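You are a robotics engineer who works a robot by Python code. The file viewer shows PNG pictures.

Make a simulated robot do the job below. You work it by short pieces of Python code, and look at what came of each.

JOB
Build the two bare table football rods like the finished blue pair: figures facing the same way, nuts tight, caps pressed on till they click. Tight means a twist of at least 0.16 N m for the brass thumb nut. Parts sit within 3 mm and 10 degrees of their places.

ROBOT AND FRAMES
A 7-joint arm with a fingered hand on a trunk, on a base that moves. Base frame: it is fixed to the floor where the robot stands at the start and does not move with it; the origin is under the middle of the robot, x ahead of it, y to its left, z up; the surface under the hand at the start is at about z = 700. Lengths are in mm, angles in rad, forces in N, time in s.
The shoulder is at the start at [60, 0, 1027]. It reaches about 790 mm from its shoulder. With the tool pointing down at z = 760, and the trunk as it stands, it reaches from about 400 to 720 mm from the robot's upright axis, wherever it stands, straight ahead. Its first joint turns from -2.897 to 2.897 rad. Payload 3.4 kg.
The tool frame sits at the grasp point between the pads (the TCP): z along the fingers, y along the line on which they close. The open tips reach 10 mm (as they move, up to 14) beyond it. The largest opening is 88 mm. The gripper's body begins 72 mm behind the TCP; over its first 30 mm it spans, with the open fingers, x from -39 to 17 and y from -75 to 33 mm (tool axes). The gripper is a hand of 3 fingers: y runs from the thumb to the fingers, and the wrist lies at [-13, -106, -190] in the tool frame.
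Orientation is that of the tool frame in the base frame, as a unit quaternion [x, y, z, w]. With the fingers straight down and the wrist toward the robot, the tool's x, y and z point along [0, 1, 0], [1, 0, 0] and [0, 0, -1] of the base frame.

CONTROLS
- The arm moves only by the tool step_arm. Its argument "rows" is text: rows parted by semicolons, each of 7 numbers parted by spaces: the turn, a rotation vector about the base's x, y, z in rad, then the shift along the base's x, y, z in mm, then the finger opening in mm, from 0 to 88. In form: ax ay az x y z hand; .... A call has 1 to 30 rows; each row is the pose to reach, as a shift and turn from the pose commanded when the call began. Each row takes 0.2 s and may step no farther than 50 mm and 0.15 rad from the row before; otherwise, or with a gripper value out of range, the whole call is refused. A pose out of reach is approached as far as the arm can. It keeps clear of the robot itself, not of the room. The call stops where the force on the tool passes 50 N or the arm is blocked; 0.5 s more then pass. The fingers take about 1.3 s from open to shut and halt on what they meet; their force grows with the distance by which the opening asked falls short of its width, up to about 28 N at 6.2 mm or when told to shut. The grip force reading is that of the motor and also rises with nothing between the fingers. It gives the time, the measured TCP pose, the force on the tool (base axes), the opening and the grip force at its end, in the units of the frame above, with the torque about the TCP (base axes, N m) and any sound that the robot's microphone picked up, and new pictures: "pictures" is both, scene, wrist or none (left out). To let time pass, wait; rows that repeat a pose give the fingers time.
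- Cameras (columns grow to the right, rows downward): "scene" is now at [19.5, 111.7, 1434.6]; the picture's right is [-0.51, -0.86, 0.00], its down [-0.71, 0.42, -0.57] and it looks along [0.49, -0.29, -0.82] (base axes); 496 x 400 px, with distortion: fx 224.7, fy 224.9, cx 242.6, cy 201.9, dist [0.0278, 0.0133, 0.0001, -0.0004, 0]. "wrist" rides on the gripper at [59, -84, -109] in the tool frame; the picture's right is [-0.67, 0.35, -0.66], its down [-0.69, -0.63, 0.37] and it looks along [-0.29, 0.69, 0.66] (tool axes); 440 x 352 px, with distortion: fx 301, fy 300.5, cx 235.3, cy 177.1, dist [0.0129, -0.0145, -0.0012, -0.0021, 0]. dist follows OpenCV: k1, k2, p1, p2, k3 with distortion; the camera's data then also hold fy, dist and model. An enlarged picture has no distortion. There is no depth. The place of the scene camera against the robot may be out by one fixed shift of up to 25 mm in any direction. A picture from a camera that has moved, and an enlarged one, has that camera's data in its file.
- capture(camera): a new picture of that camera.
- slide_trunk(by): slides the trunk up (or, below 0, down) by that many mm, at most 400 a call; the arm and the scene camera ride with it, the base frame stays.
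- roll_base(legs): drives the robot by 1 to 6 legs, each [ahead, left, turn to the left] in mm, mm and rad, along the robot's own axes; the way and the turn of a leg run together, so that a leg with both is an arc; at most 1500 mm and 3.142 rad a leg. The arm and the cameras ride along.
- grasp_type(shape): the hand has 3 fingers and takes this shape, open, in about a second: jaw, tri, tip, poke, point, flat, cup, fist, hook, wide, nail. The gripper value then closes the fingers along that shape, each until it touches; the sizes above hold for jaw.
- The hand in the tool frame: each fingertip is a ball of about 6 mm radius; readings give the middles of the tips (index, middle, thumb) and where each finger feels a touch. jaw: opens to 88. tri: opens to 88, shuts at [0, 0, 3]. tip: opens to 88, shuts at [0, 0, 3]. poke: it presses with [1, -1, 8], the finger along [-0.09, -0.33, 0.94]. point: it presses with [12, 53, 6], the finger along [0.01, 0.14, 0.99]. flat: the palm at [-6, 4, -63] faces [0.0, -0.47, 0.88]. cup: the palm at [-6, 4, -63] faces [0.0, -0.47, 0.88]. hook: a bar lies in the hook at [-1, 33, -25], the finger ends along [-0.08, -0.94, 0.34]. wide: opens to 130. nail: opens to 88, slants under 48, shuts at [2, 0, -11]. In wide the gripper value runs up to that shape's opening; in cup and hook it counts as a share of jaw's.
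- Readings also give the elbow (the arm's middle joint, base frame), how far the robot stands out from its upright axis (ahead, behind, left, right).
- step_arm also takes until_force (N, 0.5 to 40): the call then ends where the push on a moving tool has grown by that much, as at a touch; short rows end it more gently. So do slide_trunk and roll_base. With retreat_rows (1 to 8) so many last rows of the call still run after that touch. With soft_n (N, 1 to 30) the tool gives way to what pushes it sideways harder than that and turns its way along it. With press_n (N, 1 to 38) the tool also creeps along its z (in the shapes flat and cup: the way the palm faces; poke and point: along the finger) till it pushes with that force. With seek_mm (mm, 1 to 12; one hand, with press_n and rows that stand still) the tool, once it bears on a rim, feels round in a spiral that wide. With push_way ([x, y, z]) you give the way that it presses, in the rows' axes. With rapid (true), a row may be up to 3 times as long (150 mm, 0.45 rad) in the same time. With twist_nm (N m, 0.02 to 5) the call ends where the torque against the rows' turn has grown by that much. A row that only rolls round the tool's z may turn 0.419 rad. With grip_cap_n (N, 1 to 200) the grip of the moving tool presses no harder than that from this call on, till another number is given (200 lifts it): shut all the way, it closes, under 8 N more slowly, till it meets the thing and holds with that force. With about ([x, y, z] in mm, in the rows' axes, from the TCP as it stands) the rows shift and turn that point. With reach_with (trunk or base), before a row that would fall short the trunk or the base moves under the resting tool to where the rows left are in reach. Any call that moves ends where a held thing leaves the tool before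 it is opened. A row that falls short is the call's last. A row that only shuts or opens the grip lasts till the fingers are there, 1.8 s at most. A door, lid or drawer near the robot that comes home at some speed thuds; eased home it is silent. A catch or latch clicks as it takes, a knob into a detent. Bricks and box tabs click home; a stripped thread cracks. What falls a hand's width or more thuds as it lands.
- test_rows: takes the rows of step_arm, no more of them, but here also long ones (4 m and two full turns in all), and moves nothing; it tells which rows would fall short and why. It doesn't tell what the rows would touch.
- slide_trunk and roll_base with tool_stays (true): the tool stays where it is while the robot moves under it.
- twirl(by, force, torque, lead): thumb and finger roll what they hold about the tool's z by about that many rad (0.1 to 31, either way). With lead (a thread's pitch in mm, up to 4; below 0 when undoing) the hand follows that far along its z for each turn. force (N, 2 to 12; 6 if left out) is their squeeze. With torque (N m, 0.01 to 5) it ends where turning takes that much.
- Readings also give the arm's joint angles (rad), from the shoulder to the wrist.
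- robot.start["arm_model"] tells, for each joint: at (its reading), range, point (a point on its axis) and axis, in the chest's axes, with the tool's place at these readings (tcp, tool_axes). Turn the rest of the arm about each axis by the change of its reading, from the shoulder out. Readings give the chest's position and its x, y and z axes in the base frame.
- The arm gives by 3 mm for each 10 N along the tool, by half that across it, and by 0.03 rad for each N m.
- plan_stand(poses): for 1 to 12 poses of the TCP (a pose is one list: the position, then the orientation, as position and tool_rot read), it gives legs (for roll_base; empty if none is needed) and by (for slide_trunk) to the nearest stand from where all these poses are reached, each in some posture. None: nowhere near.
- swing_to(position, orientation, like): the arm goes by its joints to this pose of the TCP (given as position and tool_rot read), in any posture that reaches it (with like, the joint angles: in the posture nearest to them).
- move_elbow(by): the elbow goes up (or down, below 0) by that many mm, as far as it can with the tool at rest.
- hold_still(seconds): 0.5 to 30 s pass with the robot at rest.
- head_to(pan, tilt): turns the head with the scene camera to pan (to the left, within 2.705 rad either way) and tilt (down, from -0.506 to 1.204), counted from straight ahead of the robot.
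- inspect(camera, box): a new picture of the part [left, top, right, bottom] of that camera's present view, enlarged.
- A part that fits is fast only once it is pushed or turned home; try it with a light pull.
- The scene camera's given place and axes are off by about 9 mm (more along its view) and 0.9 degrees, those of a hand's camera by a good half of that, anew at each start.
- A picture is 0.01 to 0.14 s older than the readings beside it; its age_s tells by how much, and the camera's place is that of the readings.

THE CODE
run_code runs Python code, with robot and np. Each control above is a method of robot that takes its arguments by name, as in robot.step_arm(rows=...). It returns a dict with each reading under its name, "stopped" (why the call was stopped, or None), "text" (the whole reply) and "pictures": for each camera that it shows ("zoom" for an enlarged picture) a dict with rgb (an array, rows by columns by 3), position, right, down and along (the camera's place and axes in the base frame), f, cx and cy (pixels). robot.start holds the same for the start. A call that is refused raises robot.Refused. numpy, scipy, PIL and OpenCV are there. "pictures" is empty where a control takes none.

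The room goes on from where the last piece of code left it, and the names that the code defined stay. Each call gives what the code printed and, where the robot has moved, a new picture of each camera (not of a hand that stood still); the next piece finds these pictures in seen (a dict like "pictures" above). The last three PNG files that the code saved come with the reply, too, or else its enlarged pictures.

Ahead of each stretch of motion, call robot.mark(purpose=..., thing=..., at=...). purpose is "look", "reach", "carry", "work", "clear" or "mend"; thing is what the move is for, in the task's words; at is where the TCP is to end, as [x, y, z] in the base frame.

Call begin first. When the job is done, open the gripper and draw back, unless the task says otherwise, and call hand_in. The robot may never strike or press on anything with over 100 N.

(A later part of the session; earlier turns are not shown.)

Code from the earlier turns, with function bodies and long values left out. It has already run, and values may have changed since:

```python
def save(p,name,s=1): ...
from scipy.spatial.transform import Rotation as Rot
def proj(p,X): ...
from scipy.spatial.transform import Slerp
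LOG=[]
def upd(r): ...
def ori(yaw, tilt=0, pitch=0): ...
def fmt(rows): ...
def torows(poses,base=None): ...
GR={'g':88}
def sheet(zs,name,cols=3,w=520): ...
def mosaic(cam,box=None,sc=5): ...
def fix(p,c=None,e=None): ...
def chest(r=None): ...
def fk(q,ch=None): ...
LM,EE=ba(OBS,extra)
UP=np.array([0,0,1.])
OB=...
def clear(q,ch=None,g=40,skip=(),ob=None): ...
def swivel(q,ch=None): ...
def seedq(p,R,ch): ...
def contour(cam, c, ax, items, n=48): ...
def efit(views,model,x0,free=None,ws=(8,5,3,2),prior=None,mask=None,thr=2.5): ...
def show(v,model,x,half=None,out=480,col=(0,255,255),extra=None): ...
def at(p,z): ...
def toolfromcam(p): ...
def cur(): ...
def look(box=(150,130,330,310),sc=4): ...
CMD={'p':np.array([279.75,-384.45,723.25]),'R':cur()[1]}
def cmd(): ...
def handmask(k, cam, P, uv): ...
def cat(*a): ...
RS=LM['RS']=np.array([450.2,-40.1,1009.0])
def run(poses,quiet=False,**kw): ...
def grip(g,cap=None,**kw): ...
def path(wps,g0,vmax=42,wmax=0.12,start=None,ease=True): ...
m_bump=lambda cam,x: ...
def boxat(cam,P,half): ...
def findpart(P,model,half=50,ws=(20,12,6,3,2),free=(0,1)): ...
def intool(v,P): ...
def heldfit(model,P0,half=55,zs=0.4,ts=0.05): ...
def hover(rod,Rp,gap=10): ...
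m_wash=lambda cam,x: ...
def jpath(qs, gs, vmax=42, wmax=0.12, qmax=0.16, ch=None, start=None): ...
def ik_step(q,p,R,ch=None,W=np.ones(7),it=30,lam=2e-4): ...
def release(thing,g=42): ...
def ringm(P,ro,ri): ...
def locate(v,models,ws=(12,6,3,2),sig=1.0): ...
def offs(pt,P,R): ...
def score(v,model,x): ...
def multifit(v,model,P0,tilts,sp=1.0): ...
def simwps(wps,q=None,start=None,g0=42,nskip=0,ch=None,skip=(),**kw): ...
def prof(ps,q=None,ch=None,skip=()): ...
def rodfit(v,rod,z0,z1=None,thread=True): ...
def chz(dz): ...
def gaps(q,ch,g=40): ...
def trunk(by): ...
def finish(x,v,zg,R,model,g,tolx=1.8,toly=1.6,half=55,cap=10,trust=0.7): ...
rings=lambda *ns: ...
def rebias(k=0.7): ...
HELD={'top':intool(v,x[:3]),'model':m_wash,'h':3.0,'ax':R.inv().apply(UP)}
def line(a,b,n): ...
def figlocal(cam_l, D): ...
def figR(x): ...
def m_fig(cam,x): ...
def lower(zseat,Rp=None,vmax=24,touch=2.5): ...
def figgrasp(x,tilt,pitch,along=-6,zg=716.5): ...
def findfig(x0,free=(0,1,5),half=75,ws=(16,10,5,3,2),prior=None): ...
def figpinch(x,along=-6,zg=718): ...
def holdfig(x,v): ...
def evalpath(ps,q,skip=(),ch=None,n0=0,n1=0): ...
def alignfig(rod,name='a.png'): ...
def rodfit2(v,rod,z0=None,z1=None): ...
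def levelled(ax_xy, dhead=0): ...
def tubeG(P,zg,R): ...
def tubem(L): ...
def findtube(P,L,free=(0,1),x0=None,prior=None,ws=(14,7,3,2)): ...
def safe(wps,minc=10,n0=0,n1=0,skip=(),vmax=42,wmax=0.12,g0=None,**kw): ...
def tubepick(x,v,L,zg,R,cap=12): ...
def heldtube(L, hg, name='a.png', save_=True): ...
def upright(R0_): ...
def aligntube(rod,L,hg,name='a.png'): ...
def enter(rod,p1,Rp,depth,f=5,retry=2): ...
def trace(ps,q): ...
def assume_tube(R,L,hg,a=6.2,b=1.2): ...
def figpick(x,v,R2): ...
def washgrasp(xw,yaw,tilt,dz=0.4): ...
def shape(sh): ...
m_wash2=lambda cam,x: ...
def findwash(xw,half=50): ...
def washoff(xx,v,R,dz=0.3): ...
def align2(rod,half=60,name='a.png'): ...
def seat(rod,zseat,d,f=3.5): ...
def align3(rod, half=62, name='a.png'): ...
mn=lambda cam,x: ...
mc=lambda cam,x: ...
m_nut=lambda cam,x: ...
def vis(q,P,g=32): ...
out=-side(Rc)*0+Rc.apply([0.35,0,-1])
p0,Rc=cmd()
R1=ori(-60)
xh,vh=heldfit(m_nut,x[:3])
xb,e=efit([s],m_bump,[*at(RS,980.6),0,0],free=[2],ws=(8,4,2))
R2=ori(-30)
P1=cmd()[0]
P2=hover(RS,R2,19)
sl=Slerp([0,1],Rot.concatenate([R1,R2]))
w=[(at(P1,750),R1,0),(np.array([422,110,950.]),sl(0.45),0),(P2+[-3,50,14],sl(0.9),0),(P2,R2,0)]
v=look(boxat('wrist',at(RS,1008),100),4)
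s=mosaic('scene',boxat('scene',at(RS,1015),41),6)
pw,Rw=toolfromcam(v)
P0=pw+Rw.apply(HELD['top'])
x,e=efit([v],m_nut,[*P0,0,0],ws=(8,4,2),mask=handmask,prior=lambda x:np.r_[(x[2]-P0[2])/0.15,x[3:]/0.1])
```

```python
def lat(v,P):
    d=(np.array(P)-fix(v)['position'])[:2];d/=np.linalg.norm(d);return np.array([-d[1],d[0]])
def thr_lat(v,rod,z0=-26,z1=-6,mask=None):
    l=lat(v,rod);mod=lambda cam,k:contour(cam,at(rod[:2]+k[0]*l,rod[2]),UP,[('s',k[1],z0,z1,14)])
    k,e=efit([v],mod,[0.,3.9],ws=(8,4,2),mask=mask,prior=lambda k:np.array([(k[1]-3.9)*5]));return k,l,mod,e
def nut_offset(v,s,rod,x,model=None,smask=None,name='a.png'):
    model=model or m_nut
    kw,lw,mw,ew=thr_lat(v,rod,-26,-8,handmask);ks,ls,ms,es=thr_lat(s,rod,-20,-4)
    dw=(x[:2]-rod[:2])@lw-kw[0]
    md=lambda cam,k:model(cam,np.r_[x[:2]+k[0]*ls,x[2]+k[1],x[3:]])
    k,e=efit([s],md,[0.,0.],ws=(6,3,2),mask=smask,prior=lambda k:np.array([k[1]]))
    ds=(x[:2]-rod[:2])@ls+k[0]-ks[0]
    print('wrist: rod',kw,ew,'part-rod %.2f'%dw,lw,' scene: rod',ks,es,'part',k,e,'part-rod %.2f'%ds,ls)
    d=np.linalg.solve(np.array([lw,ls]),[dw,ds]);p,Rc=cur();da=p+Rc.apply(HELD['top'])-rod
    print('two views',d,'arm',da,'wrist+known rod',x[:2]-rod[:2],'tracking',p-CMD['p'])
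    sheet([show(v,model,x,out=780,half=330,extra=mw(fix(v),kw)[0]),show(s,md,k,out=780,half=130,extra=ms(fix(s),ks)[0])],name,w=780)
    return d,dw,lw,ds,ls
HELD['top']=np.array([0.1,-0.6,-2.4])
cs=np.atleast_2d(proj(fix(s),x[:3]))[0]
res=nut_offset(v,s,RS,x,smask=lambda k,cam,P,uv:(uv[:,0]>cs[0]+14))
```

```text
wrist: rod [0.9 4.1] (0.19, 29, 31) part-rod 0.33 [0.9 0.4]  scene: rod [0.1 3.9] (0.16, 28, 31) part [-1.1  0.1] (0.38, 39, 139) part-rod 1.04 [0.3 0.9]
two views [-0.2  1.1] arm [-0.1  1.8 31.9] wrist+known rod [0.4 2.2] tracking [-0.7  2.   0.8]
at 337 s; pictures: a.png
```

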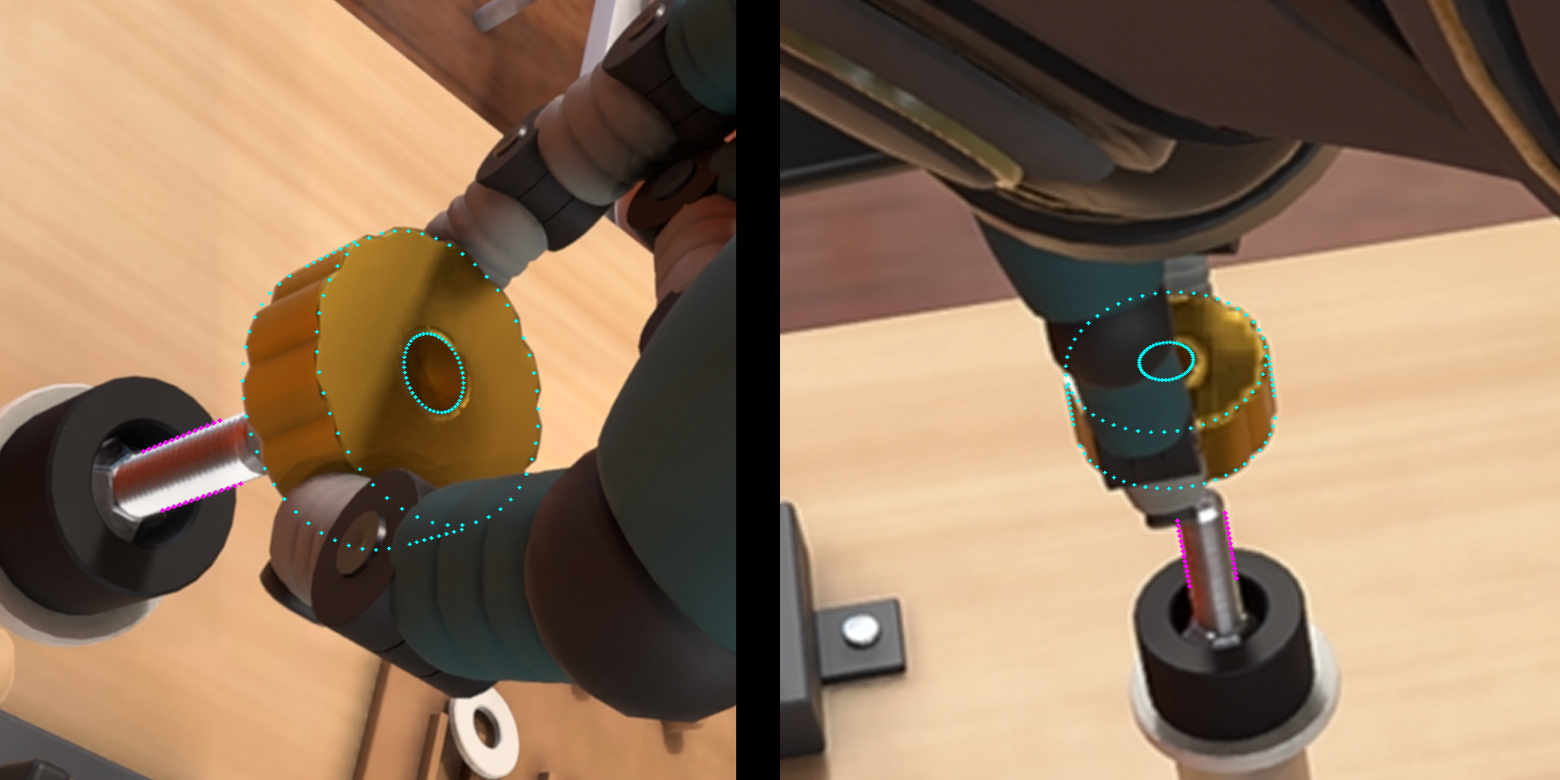

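```python
p,Rc=cmd();p=p+[-0.1,0.0,0];off=HELD['h']-Rc.apply(HELD['top'])[2];print(off)
ps=[(at(p,RS[2]+off+k),Rc,0) for k in (14,9,5,2.5,0.5,-1.5,-3.5,-5.5,-7.5)]
r=run(ps,until_force=2.5);print('bottom below tip',RS[2]-(cur()[0][2]-off));print(r['text'])
v=look(boxat('wrist',at(RS,1008),90),4);s=mosaic('scene',boxat('scene',at(RS,1005),41),6)
pw,Rw=toolfromcam(v);P0=pw+Rw.apply(HELD['top'])
x,e=efit([v],m_nut,[*P0,0,0],ws=(8,4,2),mask=handmask,prior=lambda x:np.r_[(x[2]-P0[2])/0.15,x[3:]/0.1]);print('nut',x[:3],np.degrees(x[3:]),e,'tool',intool(v,x[:3]))
sheet([show(v,m_nut,x,out=780,half=330,extra=np.array([RS])),show(s,m_nut,x,out=780,half=130,extra=np.array([RS]))],'a.png',w=780)
```

```text
9.6
t 340.1 pos [450.8, -40.4, 1010.6] F [-2.1, -2.7, 0.3] T [-0.04, 0.02, -0.01] w 27.4 ff 8.2 stop None
    ['touch: [[0.2, 15.0, 3.0], -, [1.1, -17.8, 1.8]]']
    err [ 0.5  1.  -1.1] [-0.1 -0.1 -0.1] q [0.009, -0.005, 0.016, 2.267, -0.822, 0.431, 1.213] tips [0.0, 18.6, 3.1] [0.1, -20.9, 2.0]
bottom below tip 8.580391466432047
t: 340.1
position: [450.8, -40.4, 1010.6]
tool_rot: [0.867, 0.499, 0.0, 0.001]
force: [-2.1, -2.7, 0.3]
wrist_torque: [-0.04, 0.02, -0.01]
width: 27.4
finger_force: 8.2
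shape: tip
fingertips: [[0.0, 18.6, 3.1], [-8.3, -2.3, -49.3], [0.1, -20.9, 2.0]]
touch: [[0.2, 15.0, 3.0], -, [1.1, -17.8, 1.8]]
joint angles: [0.009, -0.005, 0.016, 2.267, -0.822, 0.431, 1.213]
elbow: [94.9, -1.9, 1372.8]
joints allow a turn about the tool's z of: [2.967, -0.175]
trunk travel left (down, up): [-585.0, 5.0]
robot x, y, heading: [0.3, -2.5, -0.004]
stands out: [490.0, 245.0, 237.0, 237.0]
chest position: [-0.6, 0.2, 1110.7]
chest axes: [[1.0, 0.0, 0.0007], [0.0, 1.0, -0.0004], [-0.0007, 0.0004, 1.0]]
head pan, tilt: [-0.536, 0.97]
nut [ 451.8  -38.3 1012.3] [0.9 1.9] (0.38, 92, 144) tool [ 0.2 -0.9 -2.9]
at 340 s; pictures: scene, wrist, a.png
```

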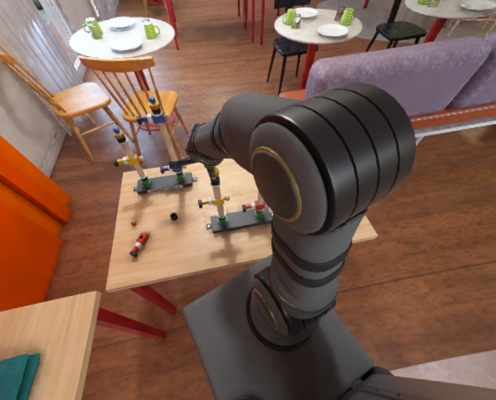

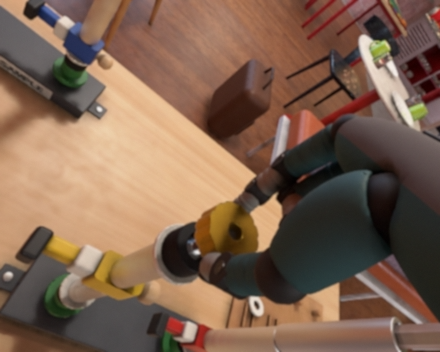

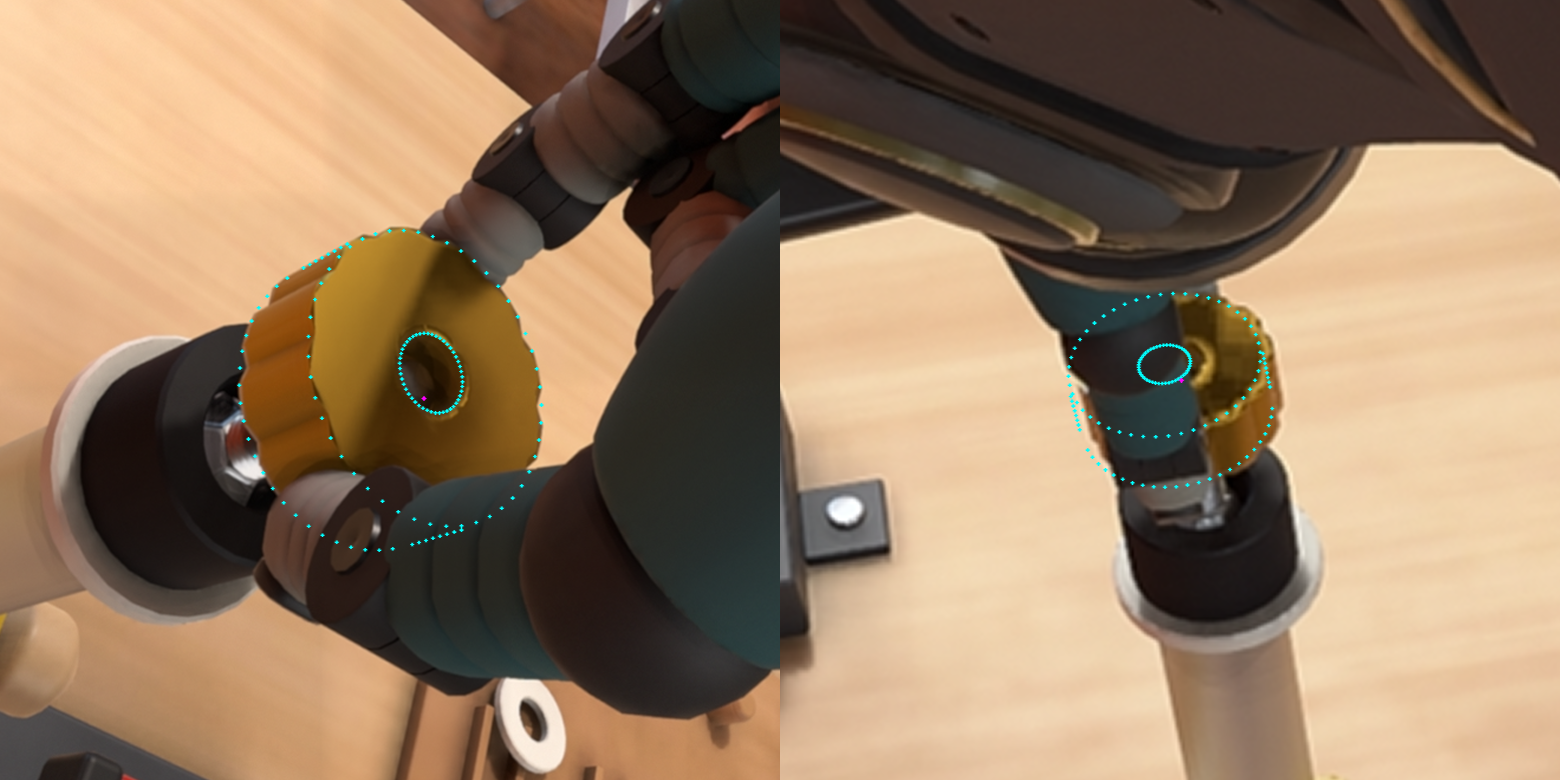

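```python
p,Rc=cmd();p=p+[-0.2,-0.6,0]
ps=[(p+[0,0,-k],Rc,0) for k in np.arange(1.5,22,2)]
r=run(ps,until_force=3);print('bottom below tip',RS[2]-(cur()[0][2]-off),'bottom z',cur()[0][2]-off);print(r['text'])
v=look(boxat('wrist',cur()[0],90),4);s=mosaic('scene',boxat('scene',cur()[0],41),6)
pw,Rw=toolfromcam(v);P0=pw+Rw.apply(HELD['top'])
x,e=efit([v],m_nut,[*P0,0,0],ws=(8,4,2),mask=handmask,prior=lambda x:np.r_[(x[2]-P0[2])/0.15,x[3:]/0.1]);print('nut',x[:3],np.degrees(x[3:]),e,'tool',intool(v,x[:3]))
sheet([show(v,m_nut,x,out=780,half=330,extra=np.array([RS])),show(s,m_nut,x,out=780,half=130,extra=np.array([RS]))],'a.png',w=780)
```

```text
t 342.5 pos [450.1, -40.9, 997.7] F [-1.9, -1.3, 0.5] T [0.0, 0.0, 0.01] w 27.4 ff 8.2 stop stopped in row 10: the force on the tool changed by as much as was asked; the commanded pose now lies on the row's line, as far along as the tool got
    ['touch: [[0.4, 13.9, 2.9], -, [0.7, -16.7, 2.3]]']
    err [0.  0.5 0. ] [-0.1 -0.1 -0.1] q [0.009, 0.023, 0.014, 2.285, -0.901, 0.398, 1.297] tips [0.0, 18.6, 3.1] [0.9, -20.5, 1.5]
bottom below tip 20.822773162174258 bottom z 988.1772268378257
t: 342.5
position: [450.1, -40.9, 997.7]
tool_rot: [0.867, 0.499, 0.0, 0.001]
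force: [-1.9, -1.3, 0.5]
wrist_torque: [0.0, 0.0, 0.01]
width: 27.4
finger_force: 8.2
shape: tip
fingertips: [[0.0, 18.6, 3.1], [-8.3, -2.3, -49.3], [0.9, -20.5, 1.5]]
touch: [[0.4, 13.9, 2.9], -, [0.7, -16.7, 2.3]]
joint angles: [0.009, 0.023, 0.014, 2.285, -0.901, 0.398, 1.297]
elbow: [102.2, 0.1, 1371.9]
joints allow a turn about the tool's z of: [2.967, -0.175]
trunk travel left (down, up): [-584.0, 6.0]
robot x, y, heading: [0.3, -2.5, -0.004]
stands out: [490.0, 245.0, 237.0, 237.0]
chest position: [-0.6, 0.3, 1110.7]
chest axes: [[1.0, 0.0, 0.0008], [0.0, 1.0, -0.0005], [-0.0008, 0.0005, 1.0]]
head pan, tilt: [-0.536, 0.97]
stopped in row 10: the force on the tool changed by as much as was asked; the commanded pose now lies on the row's line, as far along as the tool got
nut [ 450.3  -39.1 1002.2] [-0.7 -0.4] (0.36, 89, 144) tool [ 0.6 -2.1 -4.3]
at 343 s; pictures: scene, wrist, a.png
```

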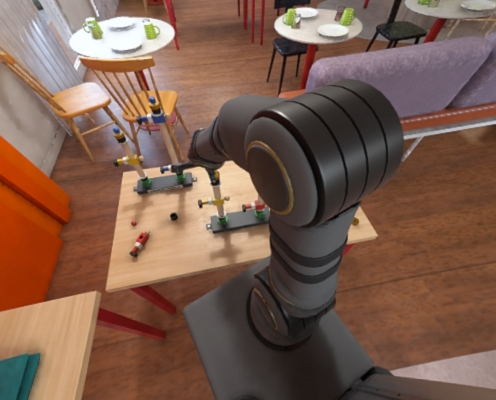

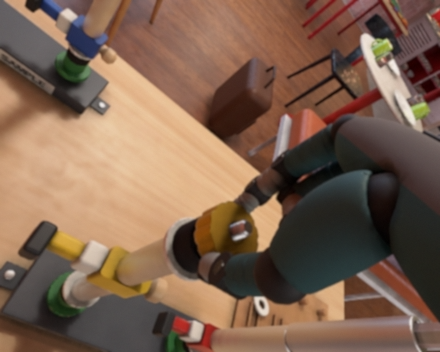

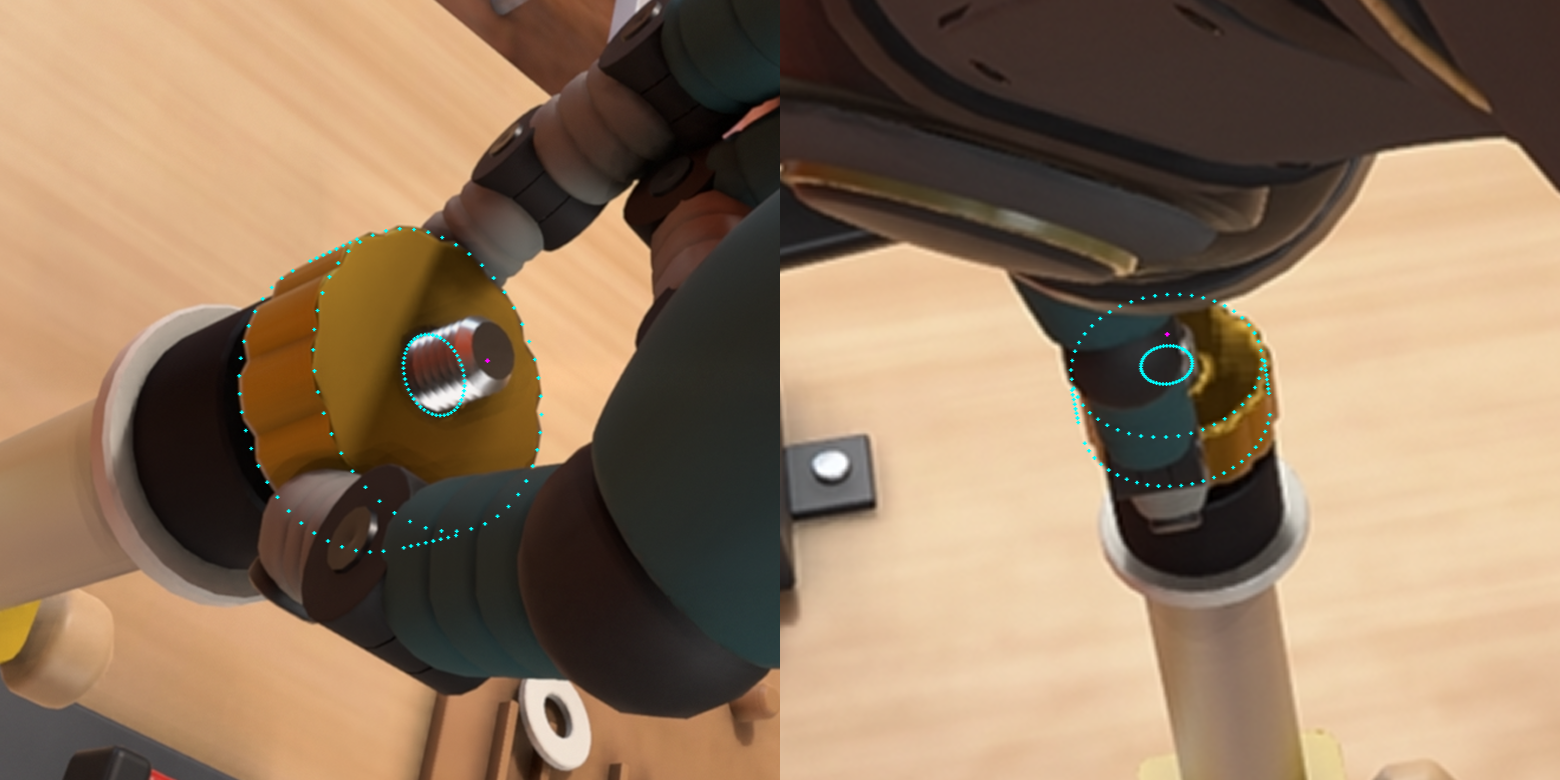

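```python
def tw(by,lead,torque=0.21,force=6):
    r=upd(robot.twirl(by=by,force=force,torque=torque,lead=lead));LOG.append(r);print(r['text']);CMD['p'],CMD['R']=cur();GR['g']=r['width'];return r
def nutz(rod,z0,name='a.png'):
    v=look(boxat('wrist',cur()[0],90),4);s=mosaic('scene',boxat('scene',cur()[0],41),6)
    md=lambda cam,x:cat(m_nut(cam,np.r_[x[:3],0,0]),contour(cam,at(x,rod[2]),UP,[('c',2.9,0,'all')]))
    x,e=efit([v],lambda cam,x:m_nut(cam,np.r_[x[:3],0,0]),[rod[0],rod[1]+0.8,z0],ws=(14,8,4,2),mask=handmask,prior=lambda x:(x[:2]-rod[:2]-[0,0.8])/0.25)
    print('nut top',x,e,'tool',intool(v,x))
    sheet([show(v,md,x,out=780,half=330),show(s,md,x,out=780,half=130)],name,w=780);return x,v
x0,v0=nutz(RS,1000.6)
robot.mark(purpose='work',thing='brass thumb nut on the short rod',at=[450.2,-40.5,990.5])
r=tw(12.6,1.25)
x1,v1=nutz(RS,x0[2]-2.5)
```

```text
nut top [ 450.3  -39.  1002.2] (0.48, 89, 141) tool [ 0.7 -2.1 -4.4]
t: 384.4
position: [452.4, -40.4, 995.0]
tool_rot: [0.867, 0.499, 0.0, 0.001]
force: [0.5, 0.5, 0.1]
wrist_torque: [-0.03, 0.02, 0.02]
width: 32.8
finger_force: 0.1
shape: tip
fingertips: [[8.6, 20.7, 4.6], [-8.1, -2.4, -45.2], [-7.6, -23.1, 2.7]]
joint angles: [0.009, 0.031, 0.014, 2.285, -0.916, 0.394, 1.314]
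elbow: [104.4, 1.9, 1371.3]
trunk travel left (down, up): [-584.0, 6.0]
robot x, y, heading: [0.3, -2.5, -0.004]
stands out: [496.0, 245.0, 237.0, 237.0]
chest position: [-0.3, 0.4, 1110.7]
chest axes: [[1.0, 0.0, 0.0004], [0.0, 1.0, -0.0005], [-0.0004, 0.0005, 1.0]]
head pan, tilt: [-0.536, 0.97]
fingers rolled: 12.566
strokes: 21
nut top [451.1 -39.8 998.8] (0.53, 94, 141) tool [-0.1 -2.6 -3.4]
at 384 s; pictures: scene, wrist, a.png
```

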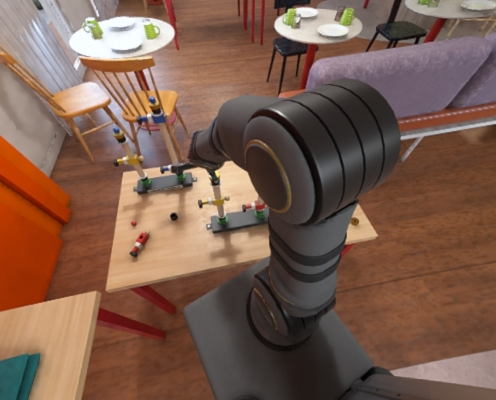

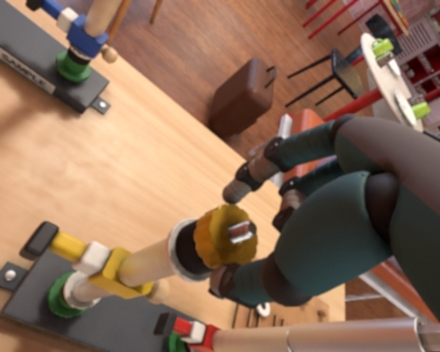

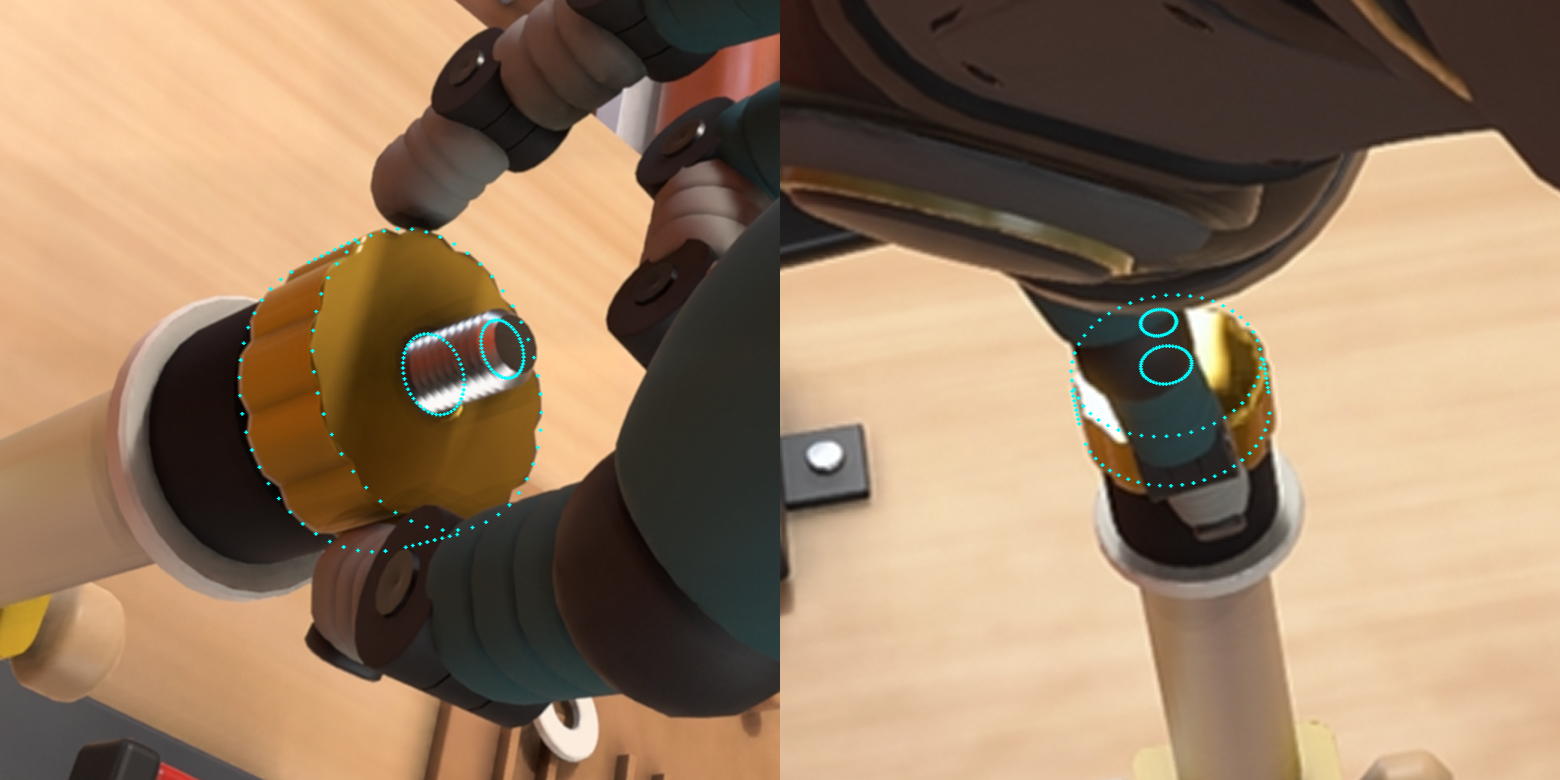

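```python
def protr(v,x,p0):
    md=lambda cam,y:cat(m_nut(cam,np.r_[y[:3],0,0]),contour(cam,y[:3]+[0,0,y[3]],UP,[('c',2.8,0,'all')]))
    y,e=efit([v],md,[*x[:3],p0],ws=(8,4,2),mask=handmask,prior=lambda y:(y[:2]-x[:2])/0.3);print(y,e,'tip z %.1f'%(y[2]+y[3]));return y,show(v,md,y,out=700,half=220)
y0,i0=protr(v0,x0,7.5);y1,i1=protr(v1,x1,11.5);sheet([i0,i1],'a.png',w=700)
```

```text
[ 450.5  -38.9 1002.2    8.9] (0.43, 138, 190) tip z 1011.1
[451.1 -39.8 998.9  12. ] (0.43, 142, 190) tip z 1010.9
at 384 s; pictures: a.png
```

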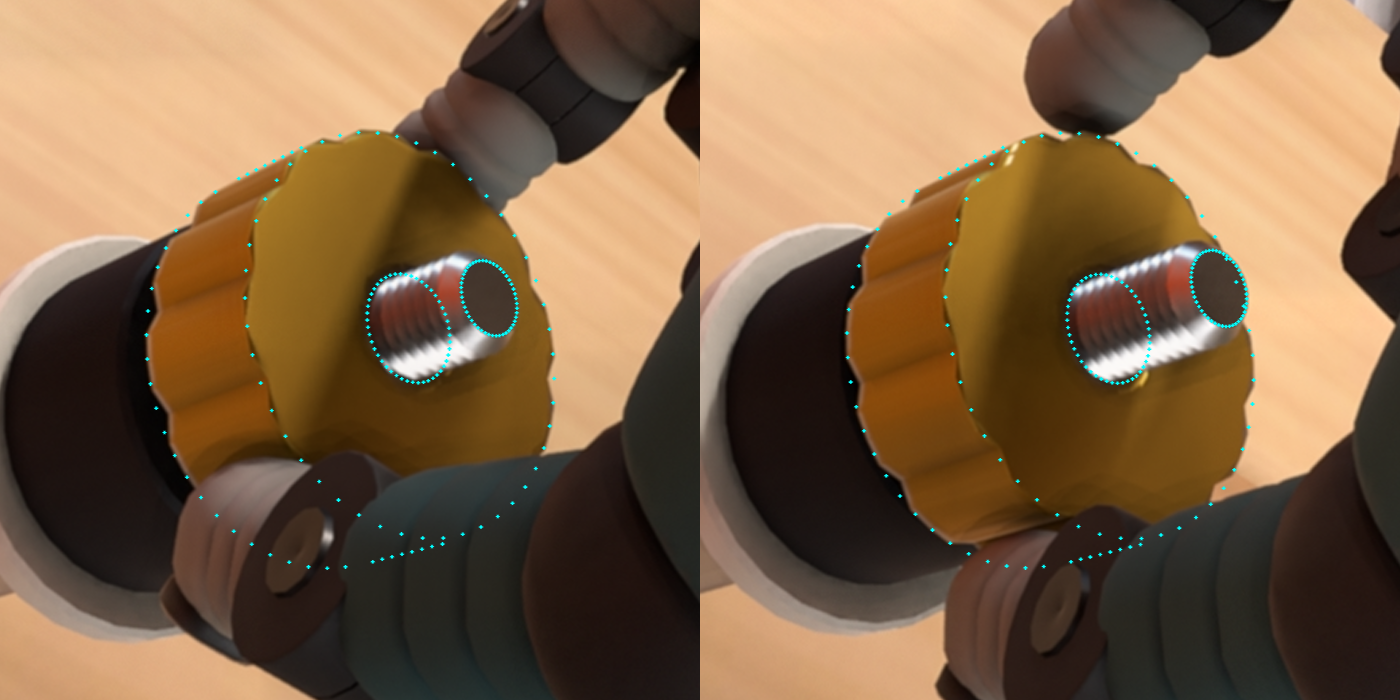

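```python
r=tw(31,1.5)
x2,v2=nutz(RS,x1[2]-4);y2,i2=protr(v2,x2,16)
```

```text
t: 427.9
position: [436.6, -18.1, 991.6]
tool_rot: [-0.49, 0.872, -0.001, 0.001]
force: [0.2, 5.4, 2.1]
wrist_torque: [-0.05, 0.0, 0.05]
width: 2.4
finger_force: 0.0
shape: tip
fingertips: [[3.0, -3.1, 0.6], [-6.7, -4.0, -47.7], [-6.0, -3.6, -1.0]]
joint angles: [-0.579, 1.059, -1.218, 1.393, 0.922, 2.0, 3.021]
elbow: [272.4, 101.4, 1229.9]
trunk travel left (down, up): [-584.0, 6.0]
robot x, y, heading: [0.2, -2.5, -0.004]
stands out: [594.0, 245.0, 239.0, 237.0]
chest position: [-0.9, 0.4, 1111.0]
chest axes: [[1.0, 0.0, 0.0], [0.0, 1.0, -0.0015], [0.0, 0.0015, 1.0]]
head pan, tilt: [-0.536, 0.97]
fingers rolled: 8.622
strokes: 13
stopped: the grip shut on nothing
nut top [448.5 -38.2 995. ] (0.63, 106, 141) tool [ 10.2 -21.4  -4.5]
[448.4 -38.5 995.6  16. ] (0.53, 115, 190) tip z 1011.6
at 428 s; pictures: scene, wrist, a.png
```

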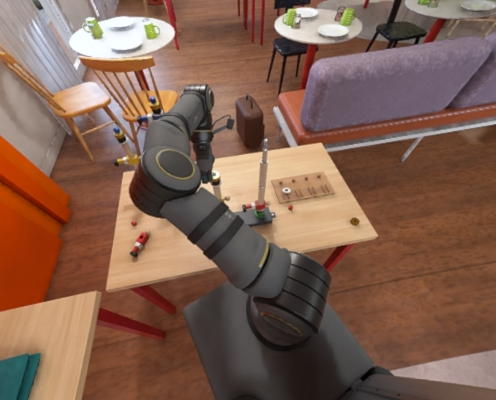

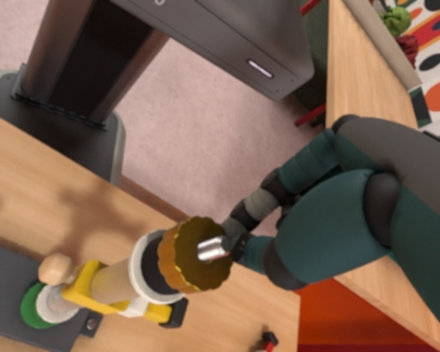

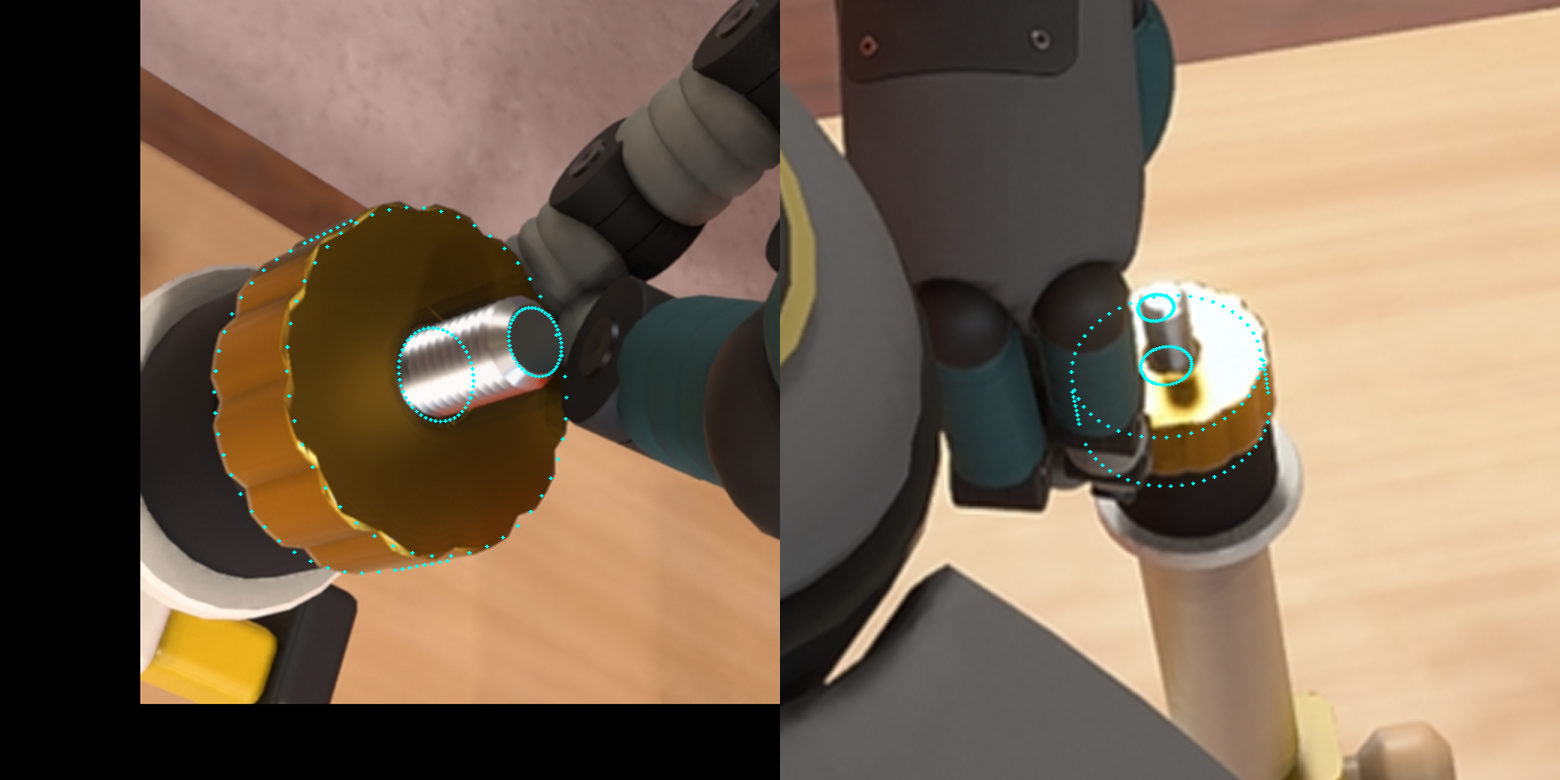

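```python
print(LOG[-1].keys());print(LOG[-1].get('touch'))
r=upd(robot.hold_still(seconds=0.5));print(r['text']);CMD['p'],CMD['R']=cur()
s=mosaic('scene',None,3);save(s,'b.png')
p0,Rc=cmd();q0=np.array(r['joint angles']);print(np.degrees((Rc*ori(0).inv()).as_rotvec()))
OB['nutS']=(at(RS,985),at(RS,990),16)
for y2 in (-30,-10,10,30):
    w=[(p0+[-4,7,12],ori(-207),10),(p0+[-2,8,45],ori(-195),30),(at(RS,1050)+[10,15,0],ori(-120),44),(at(RS,1045),ori(y2-25),44),(at(RS,1025),ori(y2),44),(at(RS,991),ori(y2),44)]
    ps=path(w,2);q,c,mm,me,dq=evalpath(ps,q0,n0=3,n1=5);print(y2,len(ps),c,mm,me,dq,q.round(2),swivel(q))
    ps2=[(at(RS,991),ori(y2-k),32) for k in np.arange(5,101,5)];q2,c,mm,me,dq=evalpath(ps2,q,skip=('RS','nutS','bumpS','washS'));print('   turn',c,mm,me,dq,q2.round(2),swivel(q2))
```

```text
dict_keys(['stopped', 'text', 't', 'position', 'tool_rot', 'force', 'wrist_torque', 'width', 'finger_force', 'shape', 'fingertips', 'joint angles', 'elbow', 'trunk travel left (down, up)', 'robot x, y, heading', 'stands out', 'chest position', 'chest axes', 'head pan, tilt', 'fingers rolled', 'strokes', 'pictures'])
None
t: 428.5
position: [437.2, -19.7, 990.8]
tool_rot: [-0.49, 0.872, -0.001, 0.001]
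force: [0.5, 3.7, 2.7]
mean force: [0.75, 4.5, 3.13]
wrist_torque: [0.0, -0.03, 0.03]
width: 0.0
finger_force: 8.7
shape: tip
fingertips: [[1.3, 3.7, 3.3], [-7.0, -2.4, -40.8], [-6.7, -2.1, 1.4]]
touch: [-, -, [-1.2, -7.3, -1.5]]
joint angles: [-0.579, 1.059, -1.22, 1.393, 0.922, 2.0, 3.021]
elbow: [273.7, 98.8, 1225.0]
trunk travel left (down, up): [-584.0, 6.0]
robot x, y, heading: [0.3, -2.5, -0.004]
stands out: [594.0, 245.0, 238.0, 236.0]
chest position: [-0.9, 0.1, 1111.0]
chest axes: [[1.0, -0.0001, 0.0001], [0.0001, 1.0, -0.0012], [-0.0001, 0.0012, 1.0]]
head pan, tilt: [-0.536, 0.97]
[ -0.2  -0.  148.7]
-30 30 28.8 0.0 2.3596665227502163 0.257869160723349 [-1.3  0.1 -1.3  2.3 -0.7  0.3  1.1] 7.843358259798383
   turn 25.5 0.2894501628712751 0.011231231666232447 0.07152520227028591 [-0.8  0.9 -1.1  1.6  0.2  1.5  2. ] 42.28360855770948
-10 33 28.8 0.0 2.350086293380324 0.137380616899218 [-1.5 -0.3 -1.6  2.3 -1.2  0.4  1.1] -18.8784954826623
   turn 25.5 0.24628775468034503 0.017365845671469246 0.10945100618328207 [-2.6 -0.7 -2.2  1.7 -1.   1.6  2.6] -29.14149469986395
10 36 28.7 0.0 2.3406518912041316 0.15413023547305138 [-1.5 -0.7 -1.6  2.3 -1.2  0.5  0.6] -41.81871868778453
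   turn 25.5 0.24629300000050325 0.018024803007652013 0.14930542873409136 [-2.5 -0.6 -2.1  1.9 -1.1  1.4  2.4] -26.467910098649945
30 39 28.7 0.0 2.3339646145876984 0.1648661290523269 [-1.5 -1.1 -1.5  2.2 -1.1  0.7 -0. ] -62.466675683045914
   turn 25.5 0.2462952153948712 0.019593570277783093 0.15039358135247582 [-2.3 -0.4 -2.   2.1 -1.2  1.2  2.1] -22.32413749479029
at 428 s; pictures: scene, wrist, b.png
```

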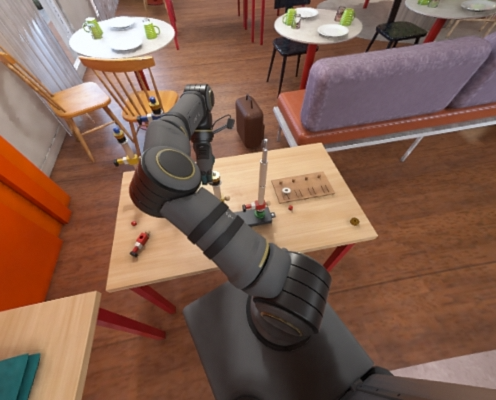

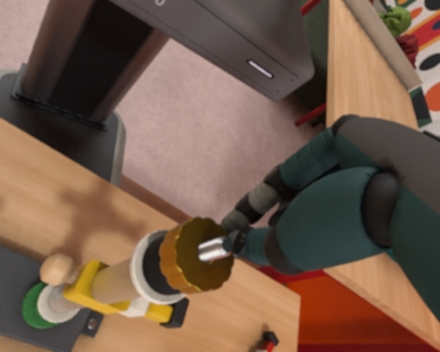

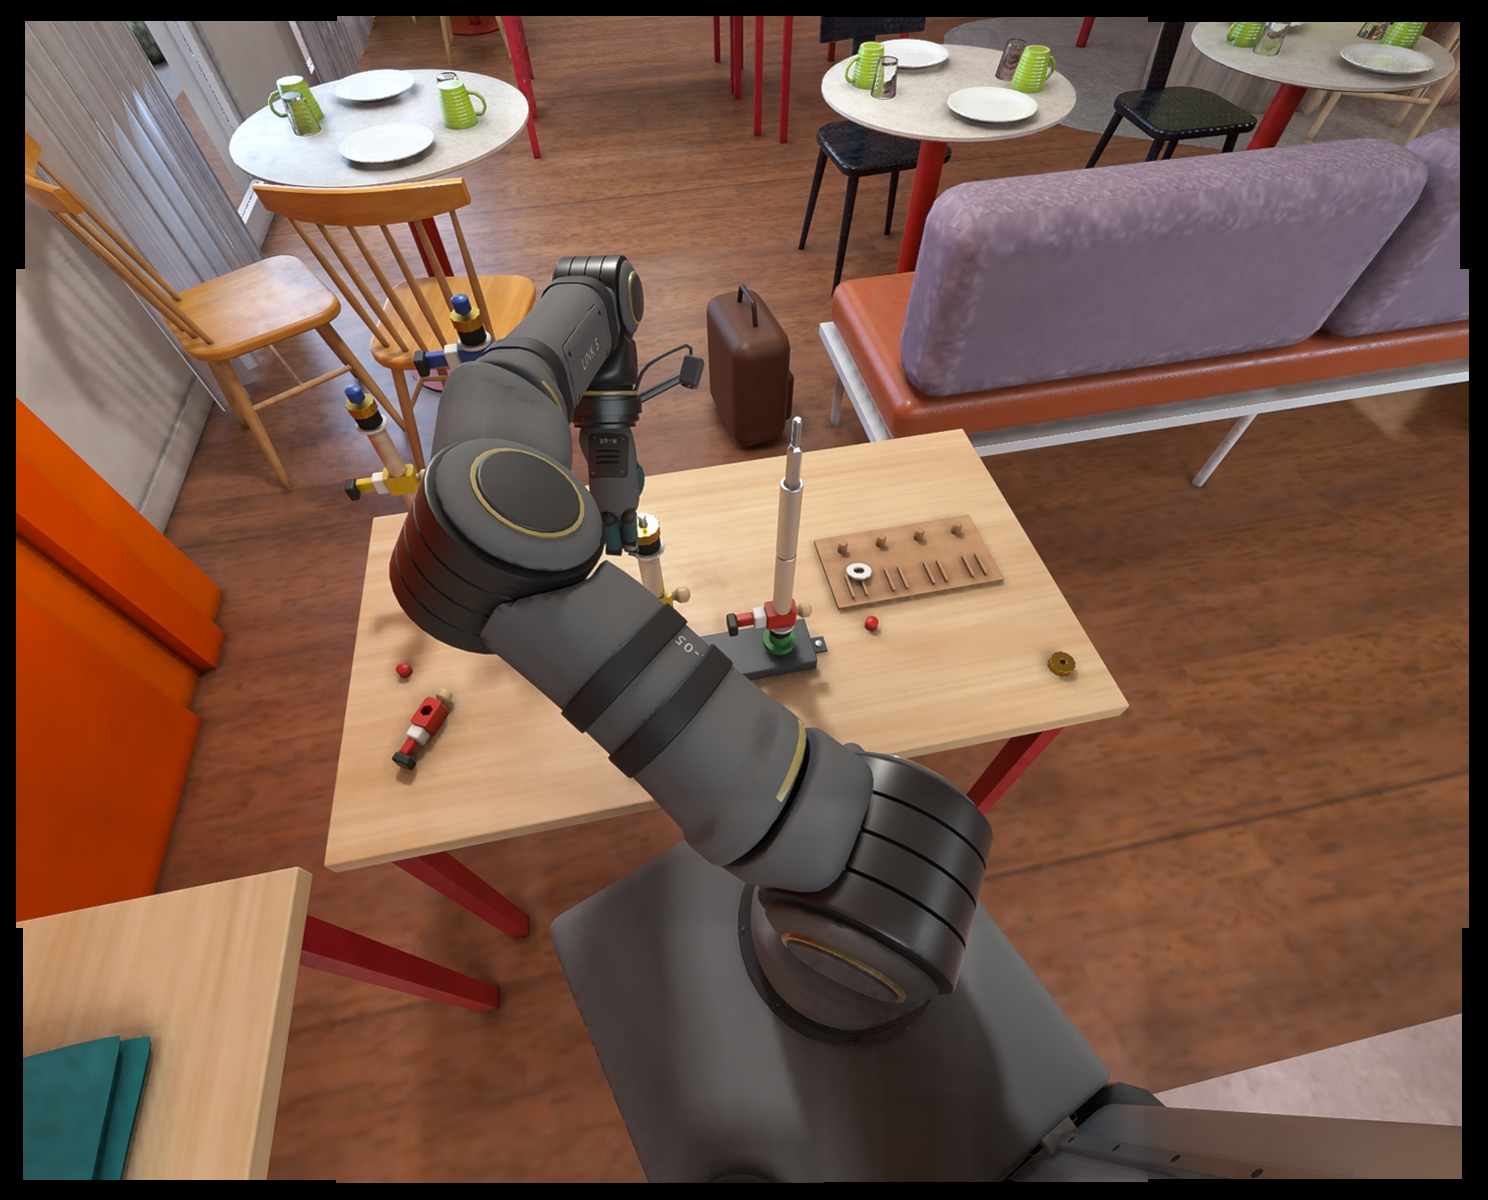

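```python
w=[(p0+[-4,7,10],ori(-209),6),(p0+[-2,12,45],ori(-200),25),(p0+[5,15,80],ori(-188),44)]
ps=path(w,2);qa,c,mm,me,dq=evalpath(ps,q0,n0=3);print(len(ps),c,mm,me,dq,qa.round(2),swivel(qa))
for y2 in (-20,0,15):
  for z in (1050,):
    qb,e=seedq(at(RS,z),ori(y2).as_matrix(),chest());print(y2,z,np.round(qb,2),e)
    for t in np.linspace(0,1,11):
        q=qa+(np.array(qb)-qa)*t;p,R,P,A=fk(q);print('   ',p.round(),clear(q,None,44),'tilt %.0f'%np.degrees(np.arccos(-R[2,2])))
```

```text
7 43.0 0.0 7.470440072840183 0.12281387704622171 [-0.4  0.7 -0.8  1.2  0.4  2.   3. ] 28.41016310995609
-20 1050 [ 0.1 -0.1  0.   2.2 -0.4  0.4  0.6] 0.00864794098022825
    [ 444.   -5. 1069.] (62.7, 'RS', 48) tilt 1
    [ 450.  -22. 1056.] (42.3, 'RS', 32) tilt 9
    [ 455.  -36. 1046.] (26.0, 'RS', 32) tilt 17
    [ 458.  -45. 1039.] (20.0, 'RS', 40) tilt 23
    [ 460.  -51. 1034.] (18.8, 'RS', 40) tilt 27
    [ 460.  -55. 1032.] (21.1, 'nutS', 40) tilt 29
    [ 459.  -55. 1032.] (24.5, 'nutS', 40) tilt 28
    [ 457.  -54. 1034.] (28.0, 'nutS', 40) tilt 25
    [ 455.  -51. 1038.] (31.7, 'nutS', 40) tilt 19
    [ 453.  -46. 1043.] (35.4, 'RS', 48) tilt 10
code134:8: RuntimeWarning: invalid value encountered in arccos
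  q=qa+(np.array(qb)-qa)*t;p,R,P,A=fk(q);print('   ',p.round(),clear(q,None,44),'tilt %.0f'%np.degrees(np.arccos(-R[2,2])))
    [ 450.  -40. 1050.] (40.3, 'RS', 48) tilt nan
0 1050 [ 0.2 -0.1 -0.   2.2  0.3  0.4 -0.4] 0.009433342822371843
    [ 444.   -5. 1069.] (62.7, 'RS', 48) tilt 1
    [ 456.   -9. 1055.] (41.1, 'RS', 32) tilt 16
    [ 466.  -10. 1047.] (23.2, 'RS', 32) tilt 29
    [ 472.   -8. 1044.] (15.6, 'RS', 32) tilt 40
    [ 474.   -6. 1044.] (15.1, 'RS', 31) tilt 46
    [ 472.   -5. 1045.] (13.7, 'RS', 39) tilt 49
    [ 468.   -5. 1046.] (17.4, 'RS', 39) tilt 47
    [ 463.   -9. 1046.] (20.6, 'RS', 40) tilt 40
    [ 457.  -15. 1046.] (25.1, 'RS', 40) tilt 30
    [ 453.  -26. 1047.] (31.7, 'RS', 40) tilt 16
    [ 450.  -40. 1050.] (40.3, 'RS', 48) tilt nan
15 1050 [ 0.3 -0.1 -0.   2.2  0.6  0.5 -1. ] 0.004555595170205688
    [ 444.   -5. 1069.] (62.7, 'RS', 48) tilt 1
    [ 457.   -3. 1056.] (43.8, 'RS', 32) tilt 19
    [ 467.    3. 1051.] (32.2, 'RS', 32) tilt 36
    [ 473.    9. 1052.] (26.5, 'RS', 30) tilt 48
    [ 474.   13. 1056.] (26.8, 'RS', 28) tilt 56
    [ 472.   15. 1059.] (27.6, 'RS', 36) tilt 59
    [ 467.   13. 1061.] (35.6, 'RS', 38) tilt 55
    [ 461.    7. 1059.] (41.9, 'nutS', 40) tilt 46
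    [ 456.   -3. 1056.] (40.8, 'RS', 40) tilt 34
    [ 453.  -19. 1052.] (39.8, 'RS', 40) tilt 18
    [ 450.  -40. 1050.] (40.3, 'RS', 48) tilt nan
at 428 s; pictures: none, as the robot has not moved
```

```python
GR['g']=0
w=[(p0+[-4,8,6],ori(-203),0),(p0+[-3,14,36],ori(-184),14),(p0+[6,12,88],ori(-160),44)]
ps=path(w,0);qa,c,mm,me,dq=evalpath(ps,q0,n0=3);print(len(ps),c,mm,me,dq,qa.round(2),swivel(qa))
print(robot.test_rows(rows=fmt(torows(ps,cmd())))['text'])
qb,e=seedq(at(RS,1055),ori(-20).as_matrix(),chest())
print([clear(qa+(np.array(qb)-qa)*t,None,44)[0] for t in np.linspace(0,1,11)])
robot.mark(purpose='mend',thing='brass thumb nut on the short rod',at=[450.2,-40.1,1055.0])
r=run(ps)
```

```text
11 16.2 0.0 0.22375976966822003 0.08636537445818515 [-0.8  0.9 -1.2  1.2  0.4  2.   2.4] 51.75262393484575
every row is in reach
fingertips at the last pose, as now bent (base frame): [[440.0, -11.0, 1076.0], [444.0, -1.0, 1119.0], [444.0, -2.0, 1078.0]]
[69.4, 48.4, 31.4, 19.9, 13.6, 11.2, 12.3, 16.6, 23.7, 31.6, 44.7]
t 429.1 pos [436.5, -20.5, 991.2] F [-1.2, 0.5, 0.4] T [-0.04, -0.05, 0.02] w 0.0 ff 8.4 stop stopped in row 1: the held thing left the tool; the commanded pose is now the measured one
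    err [0. 0. 0.] [0. 0. 0.] q [-0.581, 1.058, -1.218, 1.396, 0.918, 1.997, 3.021] tips [1.8, -0.4, 2.0] [-6.7, -2.1, 1.4]
at 429 s; pictures: scene, wrist
```

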